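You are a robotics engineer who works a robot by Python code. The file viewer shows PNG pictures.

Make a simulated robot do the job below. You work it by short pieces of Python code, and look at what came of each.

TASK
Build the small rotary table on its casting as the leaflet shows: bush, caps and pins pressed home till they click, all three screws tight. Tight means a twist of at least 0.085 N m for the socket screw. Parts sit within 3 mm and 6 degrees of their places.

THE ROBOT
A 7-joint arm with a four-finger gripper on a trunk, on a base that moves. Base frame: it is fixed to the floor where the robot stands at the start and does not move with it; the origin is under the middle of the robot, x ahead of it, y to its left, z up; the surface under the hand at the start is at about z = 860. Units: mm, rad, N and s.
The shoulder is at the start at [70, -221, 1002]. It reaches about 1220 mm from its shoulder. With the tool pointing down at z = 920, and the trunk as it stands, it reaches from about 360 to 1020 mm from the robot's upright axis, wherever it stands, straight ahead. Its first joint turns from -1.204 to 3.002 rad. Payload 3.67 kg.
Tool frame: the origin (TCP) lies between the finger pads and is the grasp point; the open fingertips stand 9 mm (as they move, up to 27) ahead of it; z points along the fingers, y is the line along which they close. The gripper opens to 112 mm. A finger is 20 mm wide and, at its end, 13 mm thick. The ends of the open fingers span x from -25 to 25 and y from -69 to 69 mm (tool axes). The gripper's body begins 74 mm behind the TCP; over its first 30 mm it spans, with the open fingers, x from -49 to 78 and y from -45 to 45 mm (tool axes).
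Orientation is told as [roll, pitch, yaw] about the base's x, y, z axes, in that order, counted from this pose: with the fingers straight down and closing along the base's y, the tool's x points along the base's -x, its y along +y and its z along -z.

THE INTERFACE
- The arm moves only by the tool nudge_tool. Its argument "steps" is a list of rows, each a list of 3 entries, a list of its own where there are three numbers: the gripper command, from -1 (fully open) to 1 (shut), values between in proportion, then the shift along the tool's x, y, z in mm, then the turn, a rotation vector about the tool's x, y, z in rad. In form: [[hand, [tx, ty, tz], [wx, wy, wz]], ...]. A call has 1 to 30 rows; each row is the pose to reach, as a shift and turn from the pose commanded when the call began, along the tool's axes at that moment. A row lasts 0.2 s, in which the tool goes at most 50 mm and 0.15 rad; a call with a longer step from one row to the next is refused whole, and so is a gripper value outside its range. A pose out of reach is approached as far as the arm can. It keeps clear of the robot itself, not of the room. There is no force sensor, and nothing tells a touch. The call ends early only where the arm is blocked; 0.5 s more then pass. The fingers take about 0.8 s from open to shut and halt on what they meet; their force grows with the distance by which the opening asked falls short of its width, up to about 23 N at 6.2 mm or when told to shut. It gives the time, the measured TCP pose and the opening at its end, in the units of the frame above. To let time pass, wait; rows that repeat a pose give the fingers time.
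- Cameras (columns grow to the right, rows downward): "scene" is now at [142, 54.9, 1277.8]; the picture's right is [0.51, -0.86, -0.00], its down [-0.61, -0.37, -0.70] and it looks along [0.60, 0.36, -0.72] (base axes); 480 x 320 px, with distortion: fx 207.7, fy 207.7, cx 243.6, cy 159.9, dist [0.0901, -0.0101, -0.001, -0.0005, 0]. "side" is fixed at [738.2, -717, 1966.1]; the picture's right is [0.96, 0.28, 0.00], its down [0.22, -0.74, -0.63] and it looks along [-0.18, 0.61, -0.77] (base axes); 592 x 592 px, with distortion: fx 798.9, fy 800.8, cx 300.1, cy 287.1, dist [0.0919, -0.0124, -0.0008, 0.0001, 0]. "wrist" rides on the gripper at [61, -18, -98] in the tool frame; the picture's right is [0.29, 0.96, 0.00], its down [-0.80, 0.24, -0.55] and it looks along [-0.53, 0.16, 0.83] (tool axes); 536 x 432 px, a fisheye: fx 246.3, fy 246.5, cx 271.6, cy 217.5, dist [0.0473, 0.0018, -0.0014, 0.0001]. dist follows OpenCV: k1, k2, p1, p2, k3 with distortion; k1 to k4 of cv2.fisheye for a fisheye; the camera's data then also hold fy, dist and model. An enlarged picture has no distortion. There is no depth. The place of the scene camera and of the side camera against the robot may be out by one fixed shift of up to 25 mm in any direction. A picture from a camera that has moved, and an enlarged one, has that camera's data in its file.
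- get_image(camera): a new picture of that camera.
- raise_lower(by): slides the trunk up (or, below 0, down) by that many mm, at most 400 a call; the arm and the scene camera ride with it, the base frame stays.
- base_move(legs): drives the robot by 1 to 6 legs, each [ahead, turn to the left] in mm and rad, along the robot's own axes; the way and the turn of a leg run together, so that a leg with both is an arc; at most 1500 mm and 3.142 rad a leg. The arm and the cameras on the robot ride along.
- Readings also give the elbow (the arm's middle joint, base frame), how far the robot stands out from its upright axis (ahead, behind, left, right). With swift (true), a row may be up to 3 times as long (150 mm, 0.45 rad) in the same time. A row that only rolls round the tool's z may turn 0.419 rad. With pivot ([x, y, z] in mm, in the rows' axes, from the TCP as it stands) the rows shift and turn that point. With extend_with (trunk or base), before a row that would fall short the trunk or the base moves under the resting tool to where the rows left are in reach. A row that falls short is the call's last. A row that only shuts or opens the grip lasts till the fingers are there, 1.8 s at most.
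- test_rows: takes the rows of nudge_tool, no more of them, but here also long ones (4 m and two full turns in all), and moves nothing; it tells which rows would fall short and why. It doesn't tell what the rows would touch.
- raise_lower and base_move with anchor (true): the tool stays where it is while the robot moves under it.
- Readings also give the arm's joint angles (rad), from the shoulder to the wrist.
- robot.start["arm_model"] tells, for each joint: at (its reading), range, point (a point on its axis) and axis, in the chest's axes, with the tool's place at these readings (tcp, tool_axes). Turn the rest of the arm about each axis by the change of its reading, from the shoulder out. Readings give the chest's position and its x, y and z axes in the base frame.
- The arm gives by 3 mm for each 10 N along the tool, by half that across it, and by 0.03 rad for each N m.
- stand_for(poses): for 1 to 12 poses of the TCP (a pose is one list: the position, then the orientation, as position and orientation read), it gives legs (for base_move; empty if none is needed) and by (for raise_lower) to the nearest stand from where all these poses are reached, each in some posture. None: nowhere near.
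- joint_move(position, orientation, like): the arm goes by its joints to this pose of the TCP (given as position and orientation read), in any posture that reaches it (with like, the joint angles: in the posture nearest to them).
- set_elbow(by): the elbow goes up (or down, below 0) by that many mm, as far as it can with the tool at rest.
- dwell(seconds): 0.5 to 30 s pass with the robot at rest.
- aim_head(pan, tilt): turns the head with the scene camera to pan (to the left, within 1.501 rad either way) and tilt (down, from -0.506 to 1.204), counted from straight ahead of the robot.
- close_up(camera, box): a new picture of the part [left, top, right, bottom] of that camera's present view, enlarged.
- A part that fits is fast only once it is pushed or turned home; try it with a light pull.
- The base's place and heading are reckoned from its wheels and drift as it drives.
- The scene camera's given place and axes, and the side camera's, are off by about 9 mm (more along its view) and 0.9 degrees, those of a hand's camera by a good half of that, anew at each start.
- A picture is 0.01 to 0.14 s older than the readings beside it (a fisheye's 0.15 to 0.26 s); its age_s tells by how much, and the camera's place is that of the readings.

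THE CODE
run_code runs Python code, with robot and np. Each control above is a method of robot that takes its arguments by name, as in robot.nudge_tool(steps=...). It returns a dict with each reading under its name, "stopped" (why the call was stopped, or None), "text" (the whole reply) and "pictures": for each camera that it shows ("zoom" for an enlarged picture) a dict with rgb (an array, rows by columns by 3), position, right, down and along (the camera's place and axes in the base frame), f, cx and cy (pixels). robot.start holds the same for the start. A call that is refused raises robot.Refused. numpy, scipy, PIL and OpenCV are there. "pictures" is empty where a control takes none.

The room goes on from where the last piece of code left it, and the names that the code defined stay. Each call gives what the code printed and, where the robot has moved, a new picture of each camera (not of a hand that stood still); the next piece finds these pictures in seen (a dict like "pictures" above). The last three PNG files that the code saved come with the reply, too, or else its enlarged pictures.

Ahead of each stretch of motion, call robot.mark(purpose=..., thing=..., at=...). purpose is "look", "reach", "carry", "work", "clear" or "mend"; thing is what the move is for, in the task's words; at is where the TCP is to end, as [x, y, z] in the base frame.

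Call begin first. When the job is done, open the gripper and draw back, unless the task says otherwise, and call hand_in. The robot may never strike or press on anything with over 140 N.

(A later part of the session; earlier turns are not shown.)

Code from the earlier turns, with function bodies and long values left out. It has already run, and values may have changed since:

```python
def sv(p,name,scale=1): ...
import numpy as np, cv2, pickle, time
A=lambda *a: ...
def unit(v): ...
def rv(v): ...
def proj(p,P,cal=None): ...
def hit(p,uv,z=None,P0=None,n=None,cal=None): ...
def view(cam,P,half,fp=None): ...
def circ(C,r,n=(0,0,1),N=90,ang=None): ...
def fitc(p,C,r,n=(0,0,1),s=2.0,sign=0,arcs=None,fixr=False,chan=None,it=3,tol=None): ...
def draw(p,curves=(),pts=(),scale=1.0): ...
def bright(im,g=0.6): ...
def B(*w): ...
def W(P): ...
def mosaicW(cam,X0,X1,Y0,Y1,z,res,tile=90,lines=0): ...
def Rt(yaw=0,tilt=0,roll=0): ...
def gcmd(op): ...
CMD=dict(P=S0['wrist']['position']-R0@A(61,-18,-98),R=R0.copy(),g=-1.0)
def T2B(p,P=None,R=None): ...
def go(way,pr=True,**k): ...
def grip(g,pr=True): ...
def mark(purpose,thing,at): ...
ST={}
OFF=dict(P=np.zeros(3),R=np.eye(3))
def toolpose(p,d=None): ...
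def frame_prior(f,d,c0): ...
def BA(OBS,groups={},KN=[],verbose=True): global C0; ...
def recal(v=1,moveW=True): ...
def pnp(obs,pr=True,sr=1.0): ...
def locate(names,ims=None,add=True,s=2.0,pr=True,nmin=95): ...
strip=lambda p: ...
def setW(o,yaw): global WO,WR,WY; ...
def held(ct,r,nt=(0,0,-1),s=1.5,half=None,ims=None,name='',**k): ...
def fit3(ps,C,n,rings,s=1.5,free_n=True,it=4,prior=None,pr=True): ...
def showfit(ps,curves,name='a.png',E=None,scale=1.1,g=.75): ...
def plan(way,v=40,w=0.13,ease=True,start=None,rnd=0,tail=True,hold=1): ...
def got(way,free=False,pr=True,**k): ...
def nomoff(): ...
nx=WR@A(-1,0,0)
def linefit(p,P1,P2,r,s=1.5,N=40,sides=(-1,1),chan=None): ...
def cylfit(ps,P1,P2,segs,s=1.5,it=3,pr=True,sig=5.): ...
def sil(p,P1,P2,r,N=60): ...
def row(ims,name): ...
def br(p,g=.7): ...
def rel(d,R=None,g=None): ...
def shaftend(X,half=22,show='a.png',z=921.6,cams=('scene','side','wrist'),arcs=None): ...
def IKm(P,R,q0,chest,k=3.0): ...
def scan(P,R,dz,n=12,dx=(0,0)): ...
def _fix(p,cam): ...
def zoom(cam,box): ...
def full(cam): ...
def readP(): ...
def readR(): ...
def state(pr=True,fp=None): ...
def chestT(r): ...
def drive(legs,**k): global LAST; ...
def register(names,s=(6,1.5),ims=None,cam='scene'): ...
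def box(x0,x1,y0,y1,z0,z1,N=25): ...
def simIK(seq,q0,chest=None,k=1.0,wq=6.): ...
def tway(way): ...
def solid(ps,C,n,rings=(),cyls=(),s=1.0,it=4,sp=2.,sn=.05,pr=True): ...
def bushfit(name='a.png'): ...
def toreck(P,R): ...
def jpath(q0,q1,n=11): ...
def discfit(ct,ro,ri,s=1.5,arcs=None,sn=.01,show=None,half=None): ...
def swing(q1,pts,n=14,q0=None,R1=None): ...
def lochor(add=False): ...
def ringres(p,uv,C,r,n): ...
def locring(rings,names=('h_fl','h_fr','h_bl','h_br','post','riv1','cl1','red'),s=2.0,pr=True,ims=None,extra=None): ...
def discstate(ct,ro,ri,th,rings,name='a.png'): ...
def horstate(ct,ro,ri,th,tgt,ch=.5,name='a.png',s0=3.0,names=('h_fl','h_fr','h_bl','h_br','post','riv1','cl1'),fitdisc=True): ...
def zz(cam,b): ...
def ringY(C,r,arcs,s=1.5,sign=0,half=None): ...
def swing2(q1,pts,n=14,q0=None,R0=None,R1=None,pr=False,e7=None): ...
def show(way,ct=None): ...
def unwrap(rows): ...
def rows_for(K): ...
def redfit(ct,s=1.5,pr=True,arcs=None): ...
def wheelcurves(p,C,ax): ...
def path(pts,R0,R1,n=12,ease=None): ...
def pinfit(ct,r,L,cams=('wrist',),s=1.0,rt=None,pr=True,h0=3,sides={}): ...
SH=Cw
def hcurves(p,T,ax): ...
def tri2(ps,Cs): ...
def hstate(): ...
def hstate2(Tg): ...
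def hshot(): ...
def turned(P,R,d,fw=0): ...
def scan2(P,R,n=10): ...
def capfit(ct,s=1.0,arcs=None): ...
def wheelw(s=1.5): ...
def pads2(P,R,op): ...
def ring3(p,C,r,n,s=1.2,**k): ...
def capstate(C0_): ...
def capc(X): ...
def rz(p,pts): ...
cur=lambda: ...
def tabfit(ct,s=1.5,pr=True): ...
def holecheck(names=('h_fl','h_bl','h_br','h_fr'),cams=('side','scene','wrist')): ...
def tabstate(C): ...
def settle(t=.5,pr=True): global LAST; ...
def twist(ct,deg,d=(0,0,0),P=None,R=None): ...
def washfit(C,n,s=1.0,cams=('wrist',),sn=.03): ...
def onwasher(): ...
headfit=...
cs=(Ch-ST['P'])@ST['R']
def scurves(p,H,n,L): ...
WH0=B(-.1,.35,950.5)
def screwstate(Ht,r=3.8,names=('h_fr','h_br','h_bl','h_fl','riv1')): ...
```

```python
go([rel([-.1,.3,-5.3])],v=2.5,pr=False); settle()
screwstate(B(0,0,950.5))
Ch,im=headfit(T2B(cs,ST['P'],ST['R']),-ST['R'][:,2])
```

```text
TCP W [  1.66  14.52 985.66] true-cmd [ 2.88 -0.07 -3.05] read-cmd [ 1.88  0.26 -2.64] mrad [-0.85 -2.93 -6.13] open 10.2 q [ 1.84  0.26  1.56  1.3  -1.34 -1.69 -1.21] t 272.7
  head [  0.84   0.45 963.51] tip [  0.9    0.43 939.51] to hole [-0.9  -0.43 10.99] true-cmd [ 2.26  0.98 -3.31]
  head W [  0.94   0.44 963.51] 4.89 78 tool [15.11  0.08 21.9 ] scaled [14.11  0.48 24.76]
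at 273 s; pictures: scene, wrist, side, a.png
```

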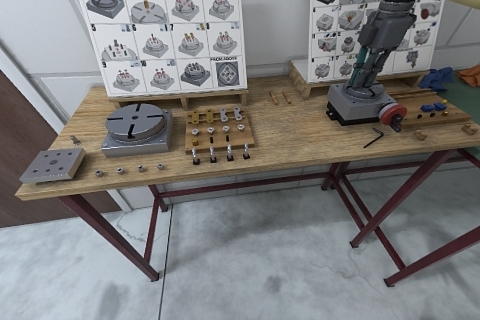

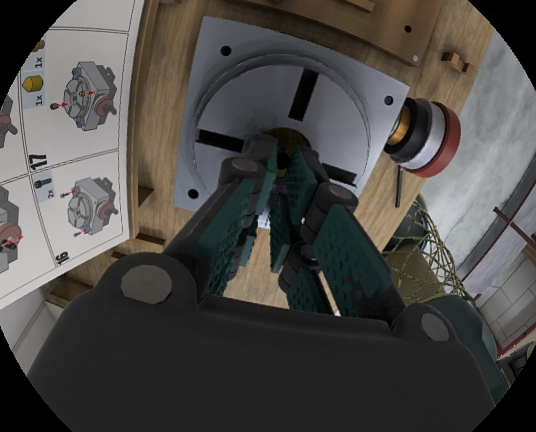

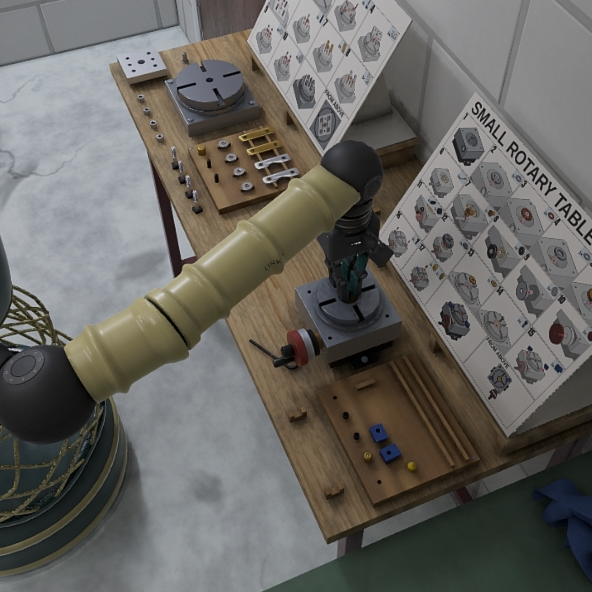

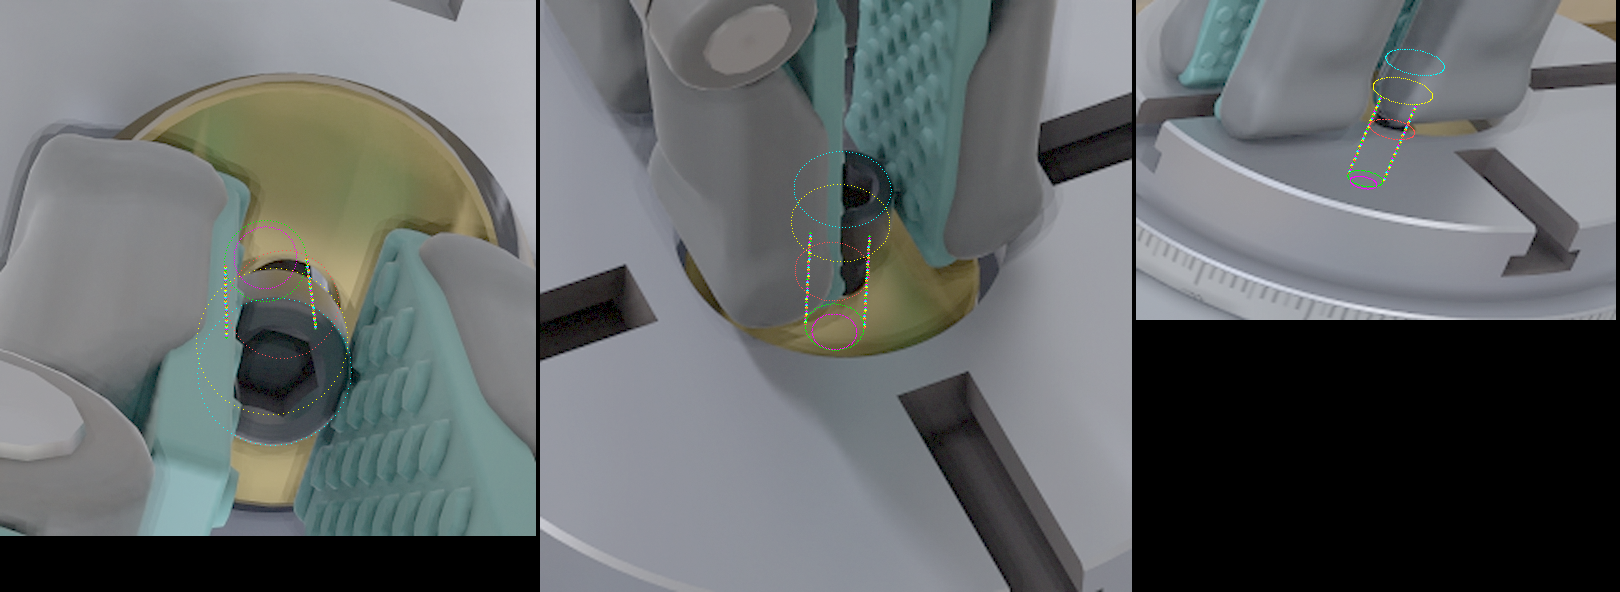

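```python
mark('clear','socket screw',CMD['P'])
grip(gcmd(22),pr=False); settle()
locate(['h_fr','h_br','h_bl'],add=False,pr=False); state(False)
def head3(Cg,cams=('wrist','side','scene'),s=2.5,show=True):
    ps=[view(c,Cg,10) for c in cams]; fs=[]
    for p in ps:
        f=fitc(p,Cg-A(0,0,.4),4.89,s=s,fixr=True); f=fitc(p,f['C'],4.89,s=.5,fixr=True); fs.append(f); print('  ',p['cam'],W(f['C']),f['n'])
    ok=[i for i,f in enumerate(fs) if f['n']>45]
    C=tri2([ps[i] for i in ok],[fs[i]['C'] for i in ok])+A(0,0,.4) if len(ok)>1 else fs[0]['C']+A(0,0,.4); print('  head',W(C))
    if show: row([draw(br(p,.45),[circ(C-A(0,0,.4),4.89)]) for p in ps],'a.png')
    return C,ps
row([bright(view(c,B(0,0,958),14)['rgb'],.45) for c in ('wrist','side','scene')],'a.png')
```

```text
TCP W [  1.43  14.16 986.03] true-cmd [ 2.65 -0.43 -2.67] read-cmd [ 1.71 -0.11 -2.24] mrad [ 0.02 -1.81 -5.96] open 21.9 q [ 1.84  0.26  1.56  1.29 -1.33 -1.7  -1.21] t 273.8
at 274 s; pictures: scene, wrist, side, a.png
```

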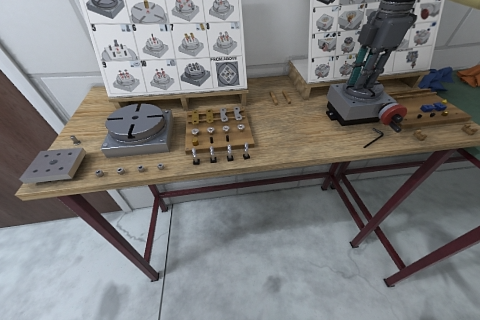

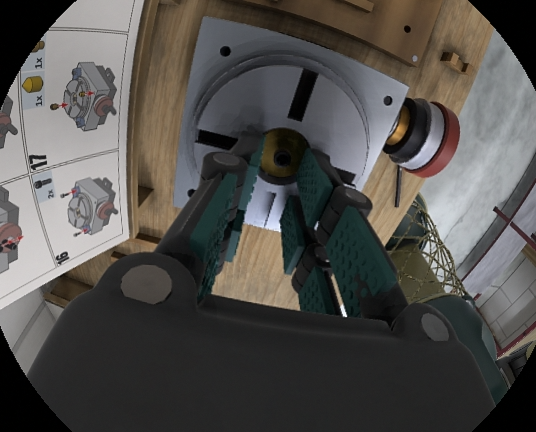

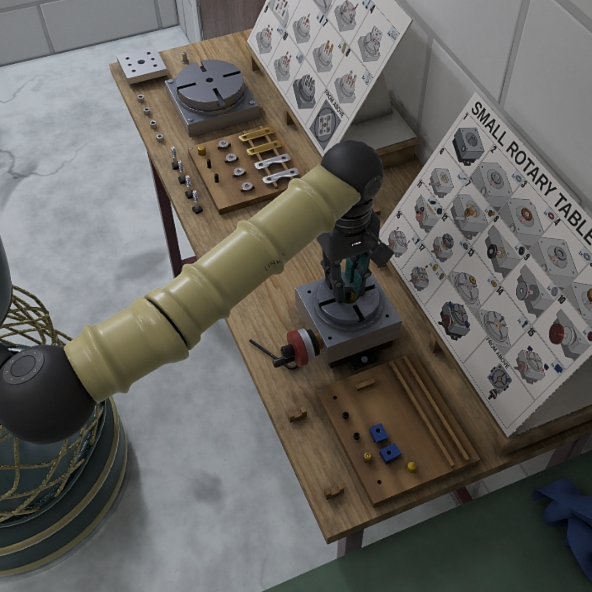

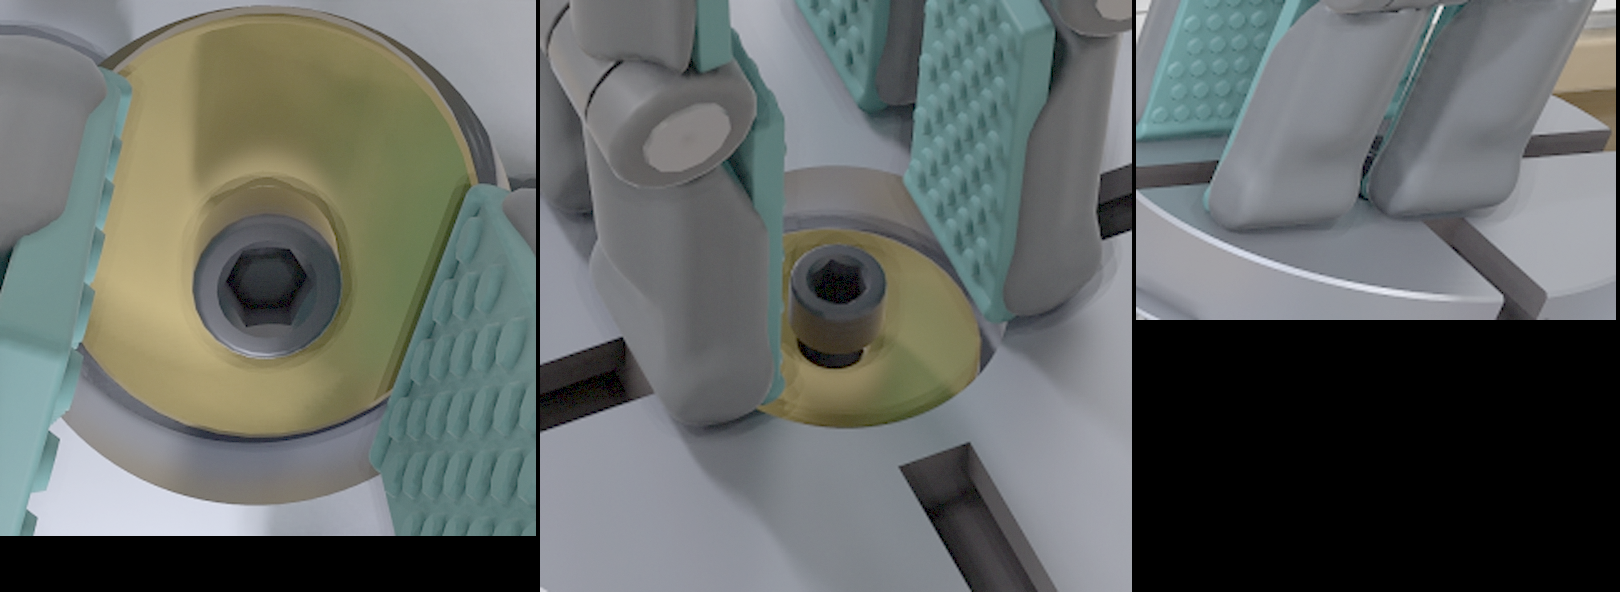

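```python
ps=[view(c,B(0,0,960),10) for c in ('wrist','side')]; ims=[]
for p in ps:
    f=fitc(p,B(0,0,960.6),4.89,s=1.5,fixr=True); f=fitc(p,f['C'],4.89,s=.4)
    print(p['cam'],W(f['C']),f['r'],f['n'],[(z,W(hit(p,proj(p,f['C']),z))[:2]) for z in (959.5,960.5,961.5,962.5)])
    ims.append(draw(br(p,.45),[circ(f['C'],f['r']),circ(B(0,0,950.5),3.8),circ(B(0,0,955.3),5)]))
row(ims,'a.png')
```

```text
wrist [  0.07  -0.14 960.6 ] 4.841285261537321 115 [(959.5, array([0.  , 0.02])), (960.5, array([ 0.14, -0.32])), (961.5, array([ 0.28, -0.66])), (962.5, array([ 0.43, -1.  ]))]
side [ -0.04  -0.22 960.6 ] 4.918752546904235 107 [(959.5, array([0.14, 0.11])), (960.5, array([-0.24, -0.59])), (961.5, array([-0.61, -1.29])), (962.5, array([-0.98, -1.99]))]
at 274 s; pictures: a.png
```

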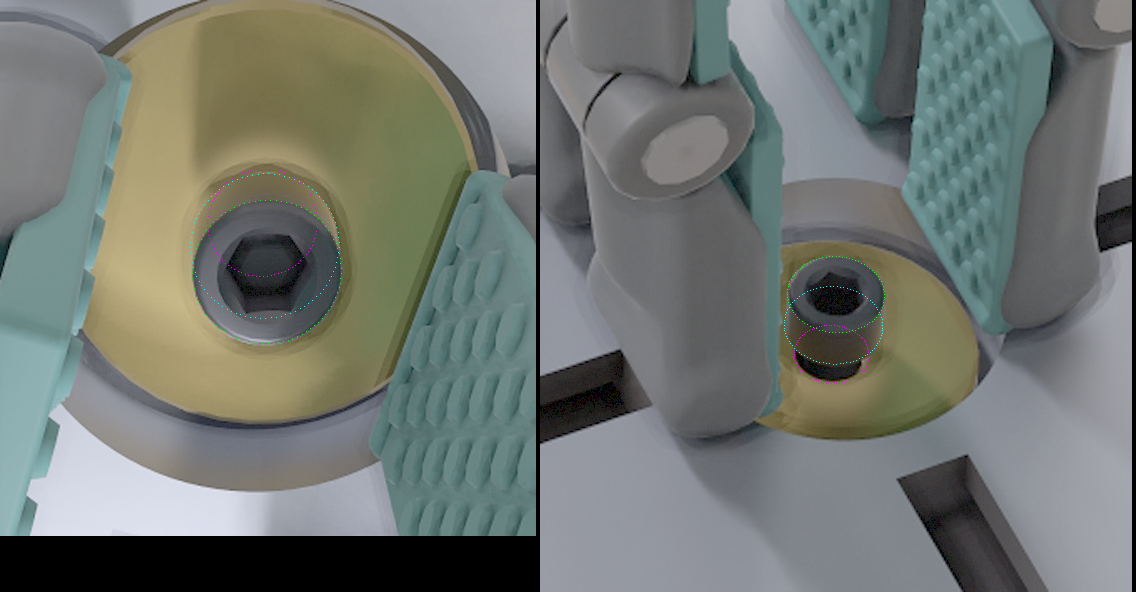

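```python
m1=mosaicW('side',-190,-70,-60,70,865,.2,tile=70,lines=10); m2=mosaicW('scene',-190,-70,-60,70,865,.2,tile=70,lines=10)
row([bright(m['rgb'] if isinstance(m,dict) else m,.65) for m in (m1,m2)],'a.png')
row([bright(view('side',B(-160,38,863),14)['rgb'],.5),bright(view('scene',B(-160,38,863),14)['rgb'],.5),bright(view('scene',B(-100,-25,863),20)['rgb'],.5)],'b.png')
```

```text
at 274 s; pictures: a.png, b.png
```

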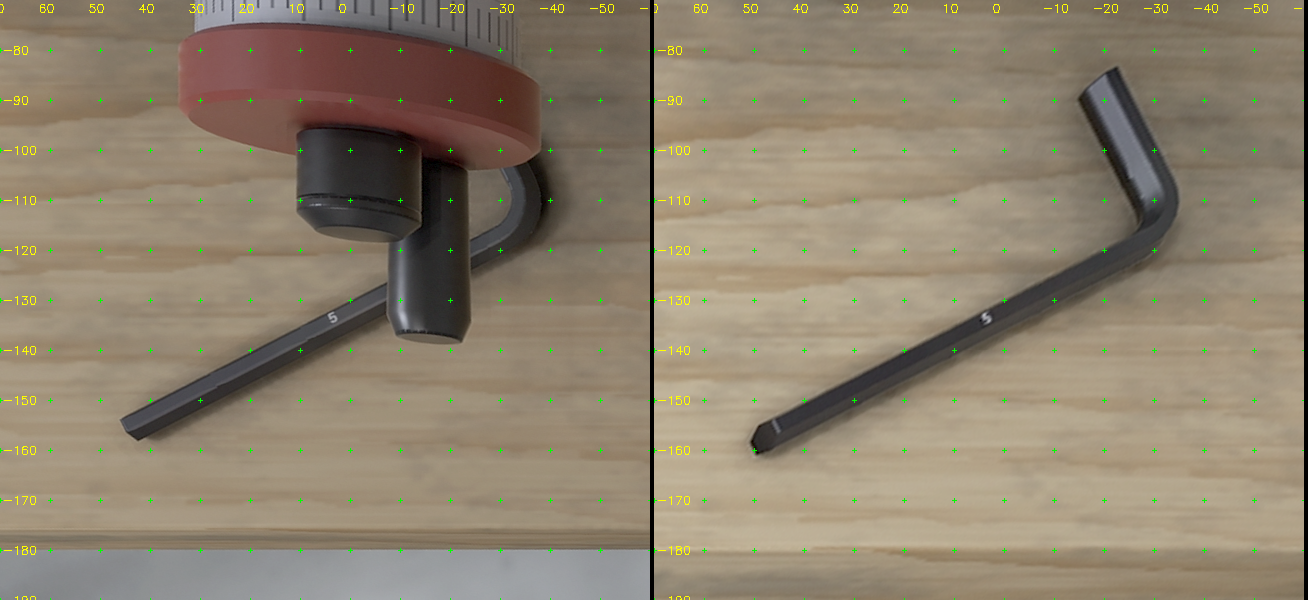

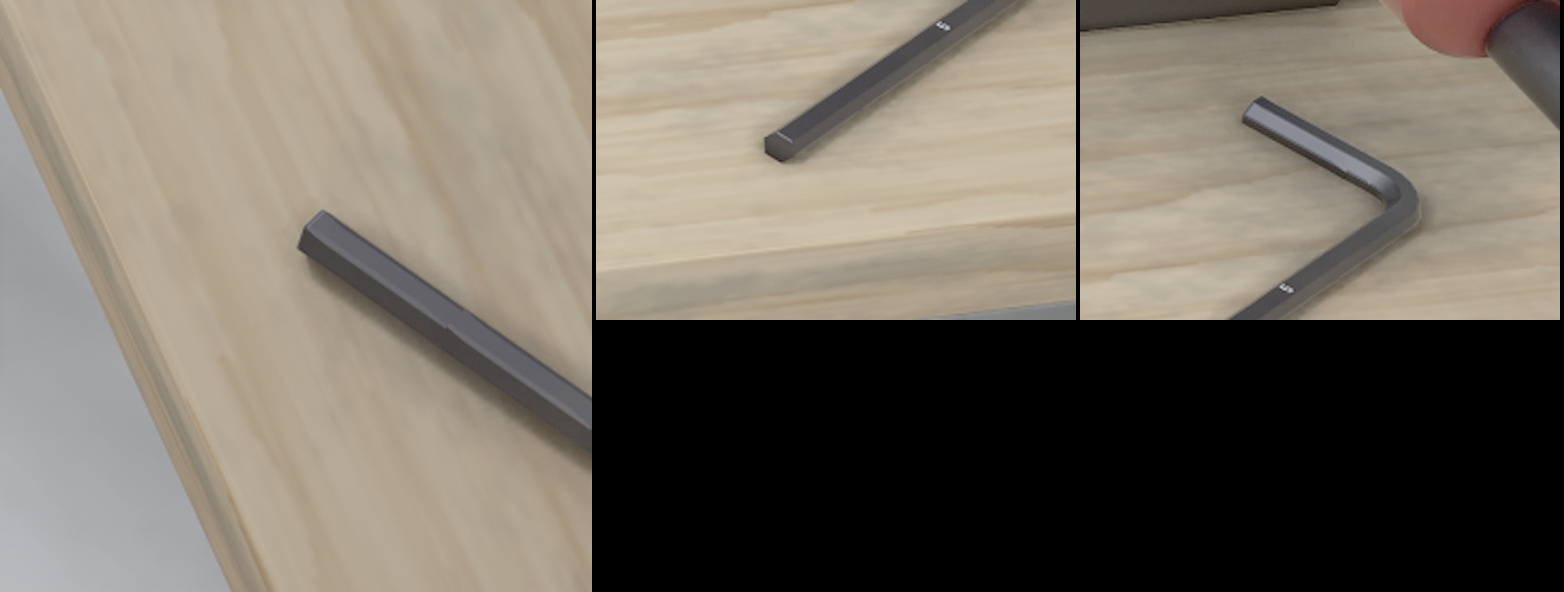

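```python
KT=B(-154.7,45.0,862.5); KD=WR@A(.455,-.891,0)
ps=[view('side',KT+KD*25,32),view('scene',KT+KD*40,50)]
def hexbar(P1,P2,up,N=40):
    d=unit(P2-P1); u=unit(up-d*(d@up)); v=np.cross(d,u)
    V=[2.887*(np.cos(a)*v+np.sin(a)*u) for a in np.radians(np.arange(6)*60)]
    return [np.linspace(P1+x,P2+x,N) for x in V]+[np.vstack([np.linspace(P1+V[i],P1+V[(i+1)%6],8) for i in range(6)])]
KC=KT+KD*90.6; KS=WR@A(.891,.455,0)
for i,p in enumerate(ps): sv(draw(br(p,.55),hexbar(KT,KT+KD*80,A(0,0,1.))+hexbar(KC+KS*32,KC+KS*10,A(0,0,1.)),scale=1.7),'ab'[i]+'.png')
```

```text
at 274 s; pictures: a.png, b.png
```

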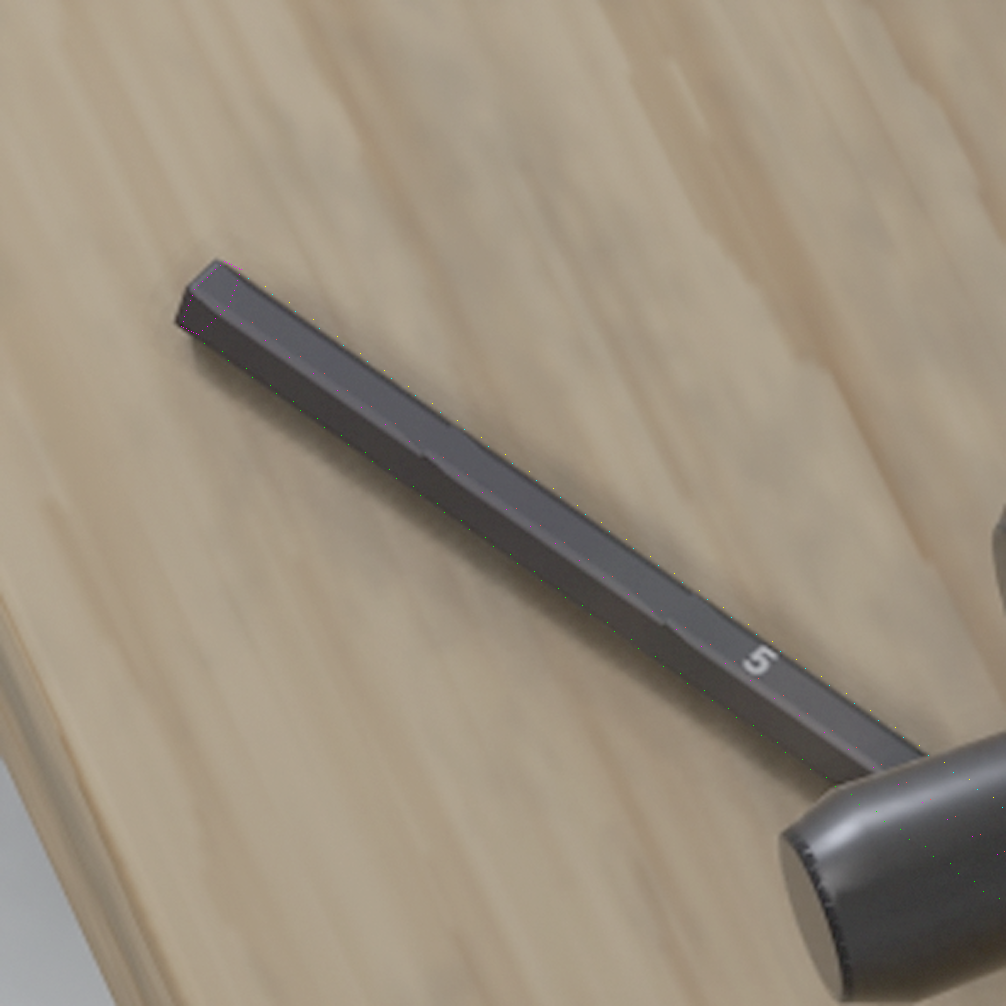

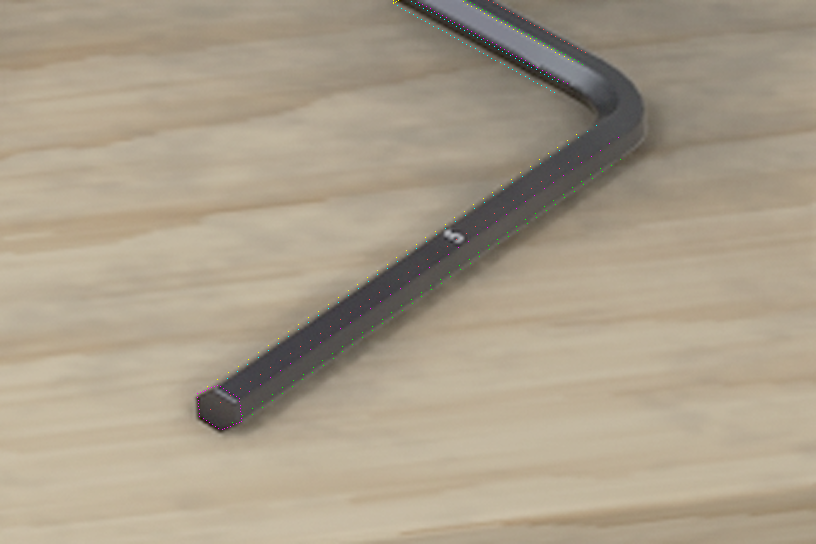

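```python
KT=KT-KD*.6-KS*.05; KT0=KT.copy()
Rk=Rt(117.0); Pg=KT+KD*40.5; Pg[2]=860+26.6; Pd=Pg-KD*6+A(0,0,20); print(W(Pg))
up=CMD['P']+WR@A(-2,0,14)
way=[(up,CMD['R'])]+path([up,B(-70,22,1008),B(-130,22,1003),B(-141,18,975),Pd],CMD['R'],Rk,n=10,ease=lambda s:min(1,s*1.8))
way[4]=way[4]+(gcmd(15),)
show(way); t=tway(way); print(t)
if t.startswith('every'):
    mark('reach','hex key',Pd)
    OFF.update(P=WR@A(1.0,.3,-2.6),R=np.eye(3))
    got(way,v=30,w=.12,rnd=12,pr=False); settle()
    locate(['h_fr','h_fl','riv1','h_br'],add=False); state()
    ps=[view('wrist',KT+KD*60,45),view('side',KT+KD*40,50),view('scene',KT+KD*40,60)]
    row([draw(br(p,.55),hexbar(KT,KT+KD*80,A(0,0,1.))+pads2(ST['P'],ST['R'],15)) for p in ps],'a.png')
```

```text
[-136.59    9.43  887.23]
[  -3.   15. 1003.] [ 0.  0. -1.] tip [ -3.  15. 977.] box [  -3.   64. 1093.] cam [  15.  -70. 1091.] 
[ -26.   17. 1004.] [ 0.  0. -1.] tip [-26.  17. 978.] box [ -30.   66. 1094.] cam [  -0.  -66. 1092.] 
[ -48.   20. 1006.] [ 0.  0. -1.] tip [-48.  20. 980.] box [ -56.   68. 1096.] cam [ -16.  -61. 1094.] 
[ -70.   22. 1008.] [ 0.  0. -1.] tip [-70.  22. 982.] box [ -83.   69. 1098.] cam [ -32.  -56. 1096.] 
[ -93.   22. 1006.] [ 0.  0. -1.] tip [-93.  22. 980.] box [-109.   68. 1096.] cam [ -48.  -52. 1094.] 
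[-115.   22. 1004.] [ 0.  0. -1.] tip [-115.   22.  978.] box [-136.   67. 1094.] cam [ -64.  -48. 1092.] 
[-133.   21.  996.] [ 0.  0. -1.] tip [-133.   21.  970.] box [-155.   65. 1086.] cam [ -78.  -47. 1084.] 
[-141.   18.  975.] [ 0.  0. -1.] tip [-141.   18.  949.] box [-163.   62. 1065.] cam [ -86.  -50. 1063.] 
[-140.   17.  952.] [ 0.  0. -1.] tip [-140.   17.  926.] box [-163.   61. 1042.] cam [ -86.  -51. 1040.] 
[-140.   16.  930.] [ 0.  0. -1.] tip [-140.   16.  904.] box [-162.   60. 1020.] cam [ -85.  -52. 1018.] 
[-139.   15.  907.] [ 0.  0. -1.] tip [-139.   15.  881.] box [-162.   58.  997.] cam [-85. -53. 995.] 
every row is in reach
TCP W [-140.67   15.48  909.46] true-cmd [-0.35  1.   -0.37] read-cmd [ 1.68  0.1  -2.67] mrad [-2.35  2.53 -6.96] open 14.9 q [ 1.76  0.53  1.58  1.75 -1.4  -1.64 -1.5 ] t 277.3
   located by ['h_fl']
TCP W [-139.94   15.01  908.51] true-cmd [ 0.38  0.54 -1.32] read-cmd [ 1.68  0.1  -2.67] mrad [-3.26  1.91 -6.23] open 14.9 q [ 1.76  0.53  1.58  1.75 -1.4  -1.64 -1.5 ] t 277.3
   pnp px [0.0]
TCP W [-139.94   15.01  908.51] true-cmd [ 0.38  0.54 -1.32] read-cmd [ 1.68  0.1  -2.67] mrad [-3.26  1.91 -6.23] open 14.9 q [ 1.76  0.53  1.58  1.75 -1.4  -1.64 -1.5 ] t 277.3
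at 277 s; pictures: scene, wrist, side, a.png
```

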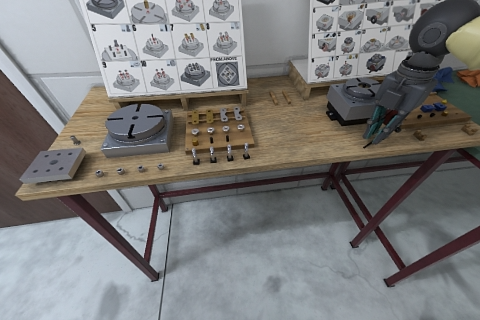

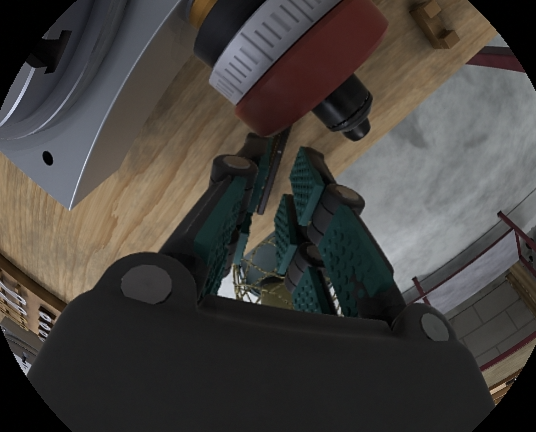

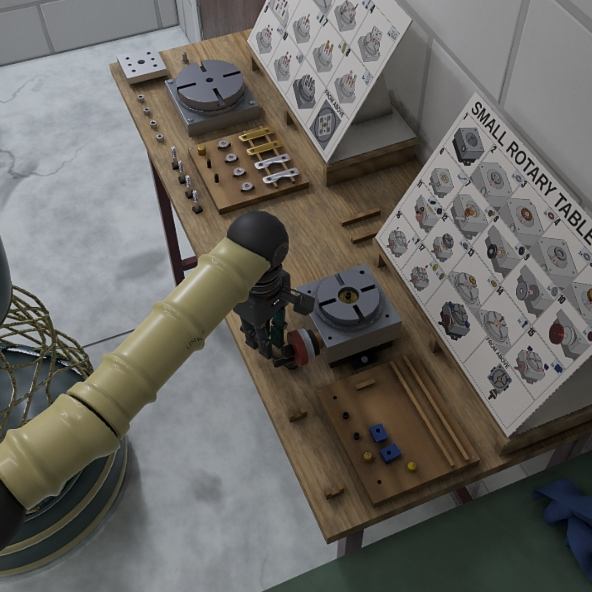

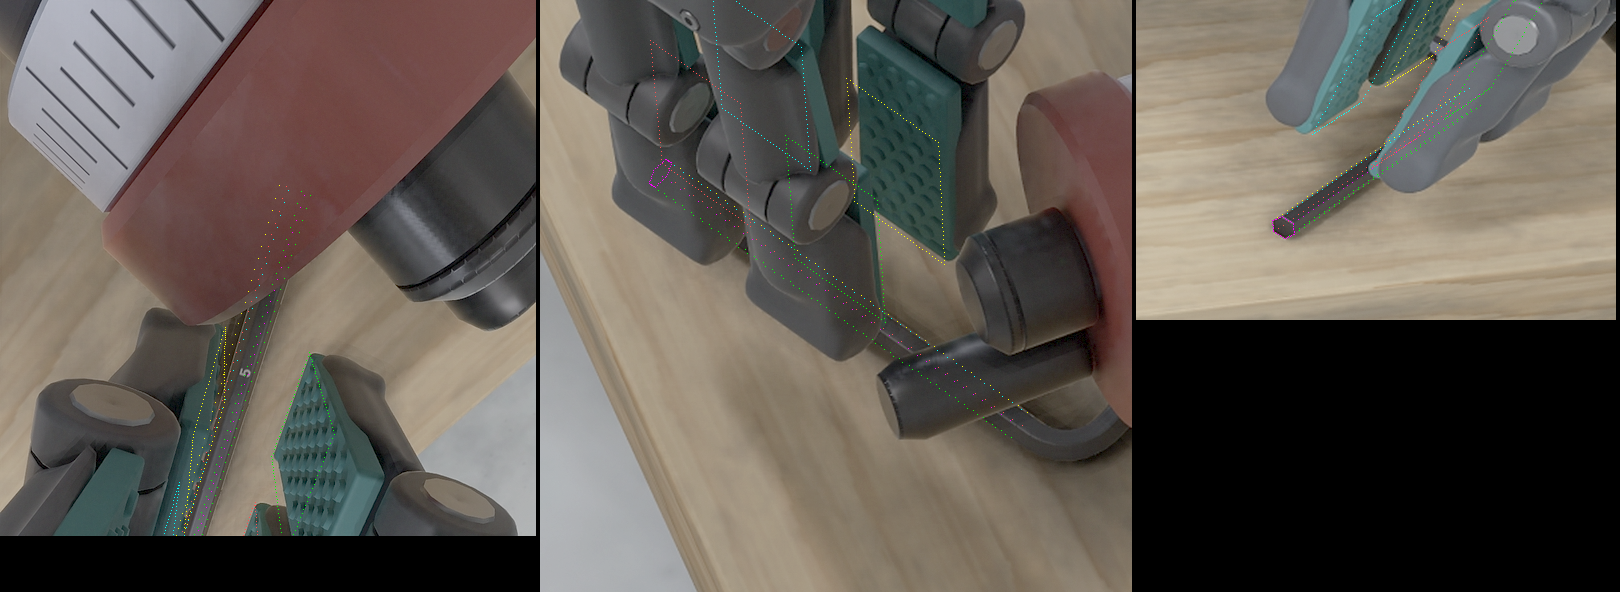

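```python
pw=view('wrist',KT+KD*30,40); pc=view('scene',KT+KD*15+A(0,0,15),26)
p2=view('wrist',KT,10); p3=view('wrist',KT+KD*47.2+A(0,0,2.5),10)
row([draw(br(p2,.5),hexbar(KT,KT+KD*20,A(0,0,1.))),draw(br(p3,.5),hexbar(KT+KD*30,KT+KD*70,A(0,0,1.)),[proj(p3,B(-133.5,3.5,865))[None]]),draw(br(pc,.6),pads2(ST['P'],ST['R'],14.9))],'a.png')
```

```text
at 277 s; pictures: a.png
```

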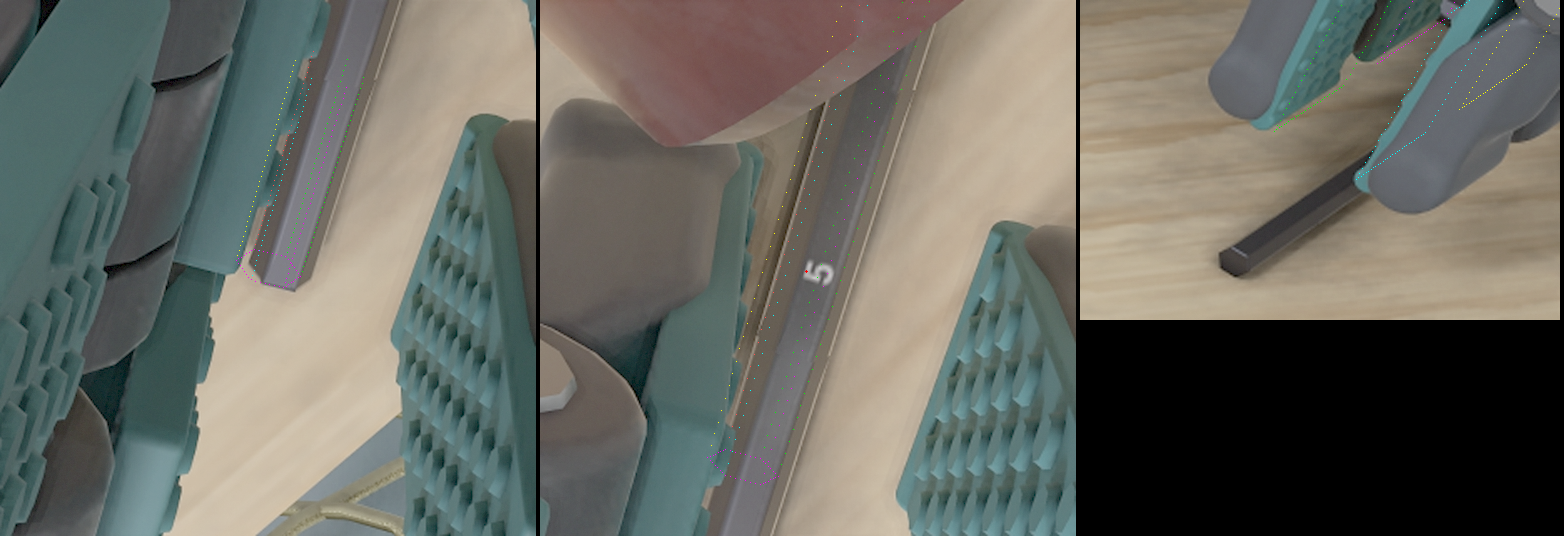

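```python
mark('reach','hex key',Pg)
d=KD*6.0-KS*.5
go([(CMD['P']+d+A(0,0,-15),None)],v=12,tail=False,hold=0,pr=False)
go([rel([0,0,-6.6])],v=3.5,pr=False); settle()
pc=view('scene',KT+KD*15+A(0,0,6),22); p3=view('wrist',KT+KD*47.2+A(0,0,2.5),16); ps=view('side',KT+KD*64+A(0,0,25),35)
row([draw(br(p3,.5),hexbar(KT+KD*30,KT+KD*70,A(0,0,1.)),[proj(p3,B(-133.5,3.5,865))[None]]),draw(br(pc,.6),pads2(ST['P'],ST['R'],14.9)),draw(br(ps,.6),pads2(ST['P'],ST['R'],14.9))],'a.png')
```

```text
TCP W [-136.4     9.77  888.67] true-cmd [1.63 0.88 0.44] read-cmd [ 2.47  0.14 -0.07] mrad [-0.77  0.97 -7.3 ] open 14.9 q [ 1.74  0.53  1.55  1.75 -1.41 -1.61 -1.51] t 279.5
at 280 s; pictures: scene, wrist, side, a.png
```

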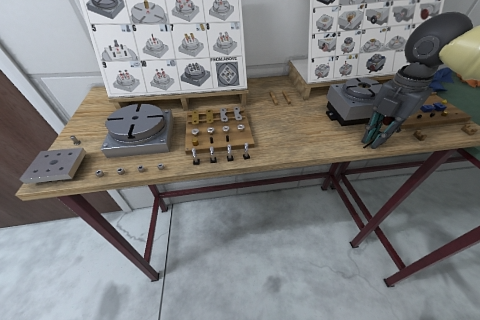

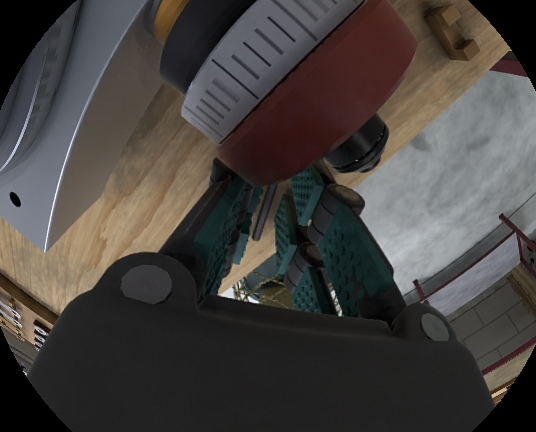

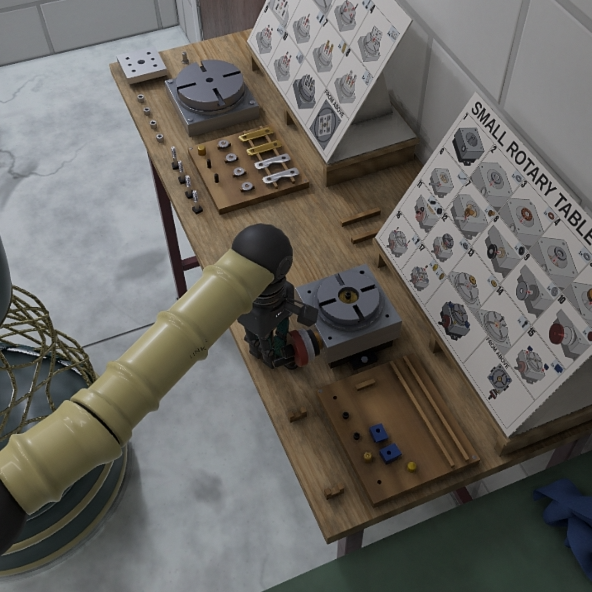

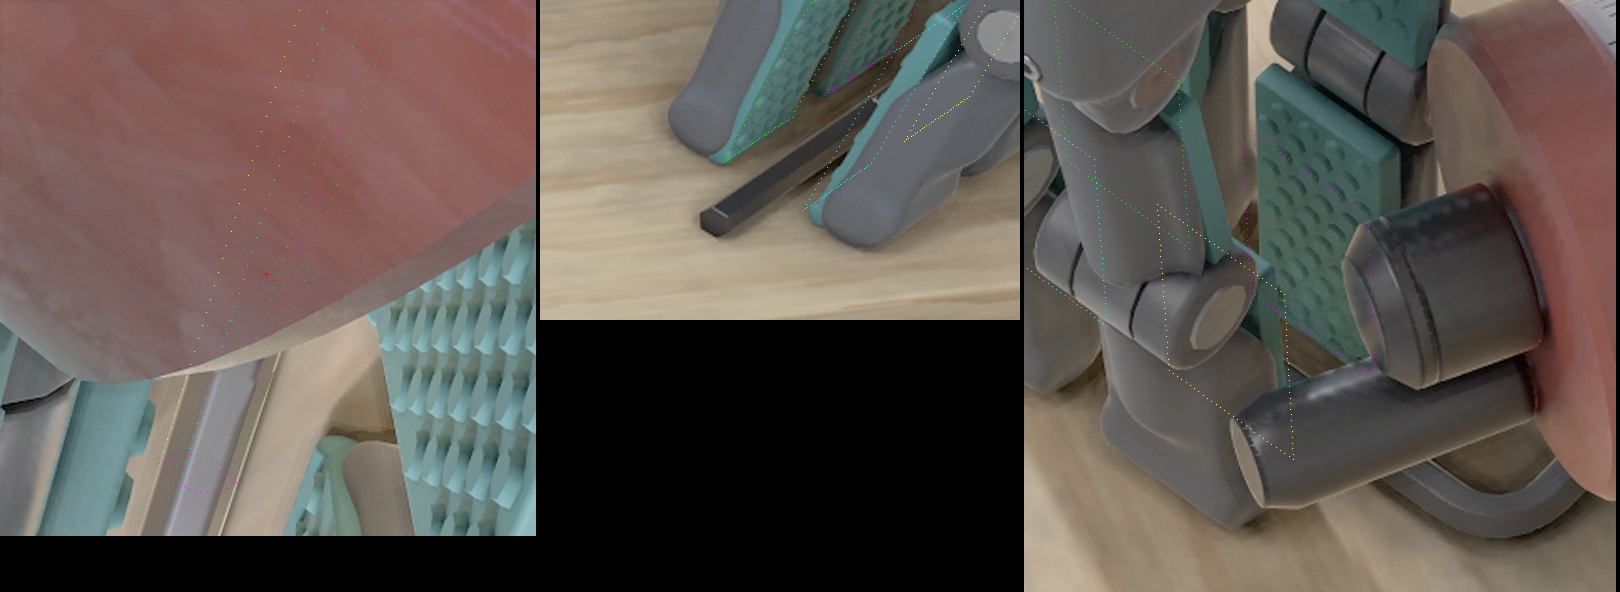

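```python
ps=view('side',SH+nx*34,12); f=fitc(ps,SH+nx*34,5.0,nx,1.2); print(W(f['C']),f['r'],f['n'])
pw=view('wrist',B(-111,-9,918),30)
row([draw(br(ps,.5),[circ(SH+nx*34,5,nx)]),bright(pw['rgb'],.6),bright(view('side',B(-111,-9,918),14)['rgb'],.5)],'a.png')
```

```text
[-145.05  -37.04  898.96] 5.335315950079113 64
at 280 s; pictures: a.png
```

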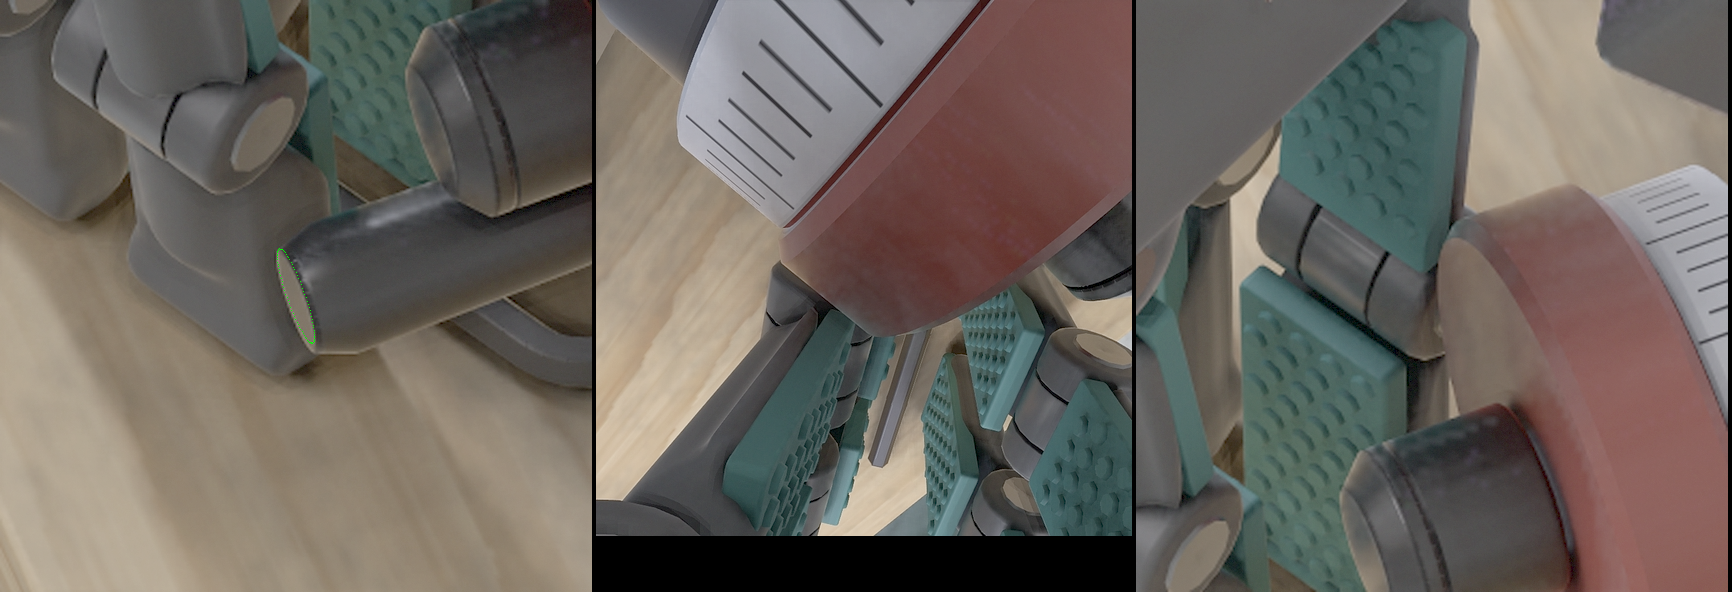

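```python
go([rel([0,0,1.6])],v=3,pr=False,tail=False,hold=0)
grip(1)
mark('carry','hex key',CMD['P']-KD*45+A(0,0,14))
P0=CMD['P'].copy()
go([(P0-KD*4+A(0,0,5),None),(P0-KD*45+WR@A(6,0,14),None)],v=16,rnd=3,pr=False); settle()
def keypts(T,D,S): return hexbar(T,T+D*82,np.cross(D,S))+hexbar(T+D*91.5+S*32,T+D*91.5+S*10,np.cross(D,S))
kt=A(-40.3,0,25.1); T=T2B(kt,ST['P'],ST['R']); D=ST['R'][:,0]; S_=-ST['R'][:,1]
ps=[view('wrist',T+D*85+S_*12,30),view('side',T+D*70+S_*5,40),view('scene',T+D*50,60)]
row([draw(br(p,.55),keypts(T,D,S_)) for p in ps],'a.png')
```

```text
TCP W [-137.1     9.75  886.71] true-cmd [ 0.94  0.85 -3.12] read-cmd [ 1.07  0.65 -2.47] mrad [-0.31 -0.82 -3.97] open 6.6 q [ 1.74  0.53  1.56  1.75 -1.42 -1.62 -1.51] t 280.9
TCP W [-150.5    49.02  900.06] true-cmd [ 2.02  0.02 -3.77] read-cmd [ 1.93  0.19 -1.97] mrad [-0.27  0.2  -2.62] open 6.6 q [ 1.76  0.52  1.57  1.82 -1.39 -1.62 -1.43] t 283.0
at 283 s; pictures: scene, wrist, side, a.png
```

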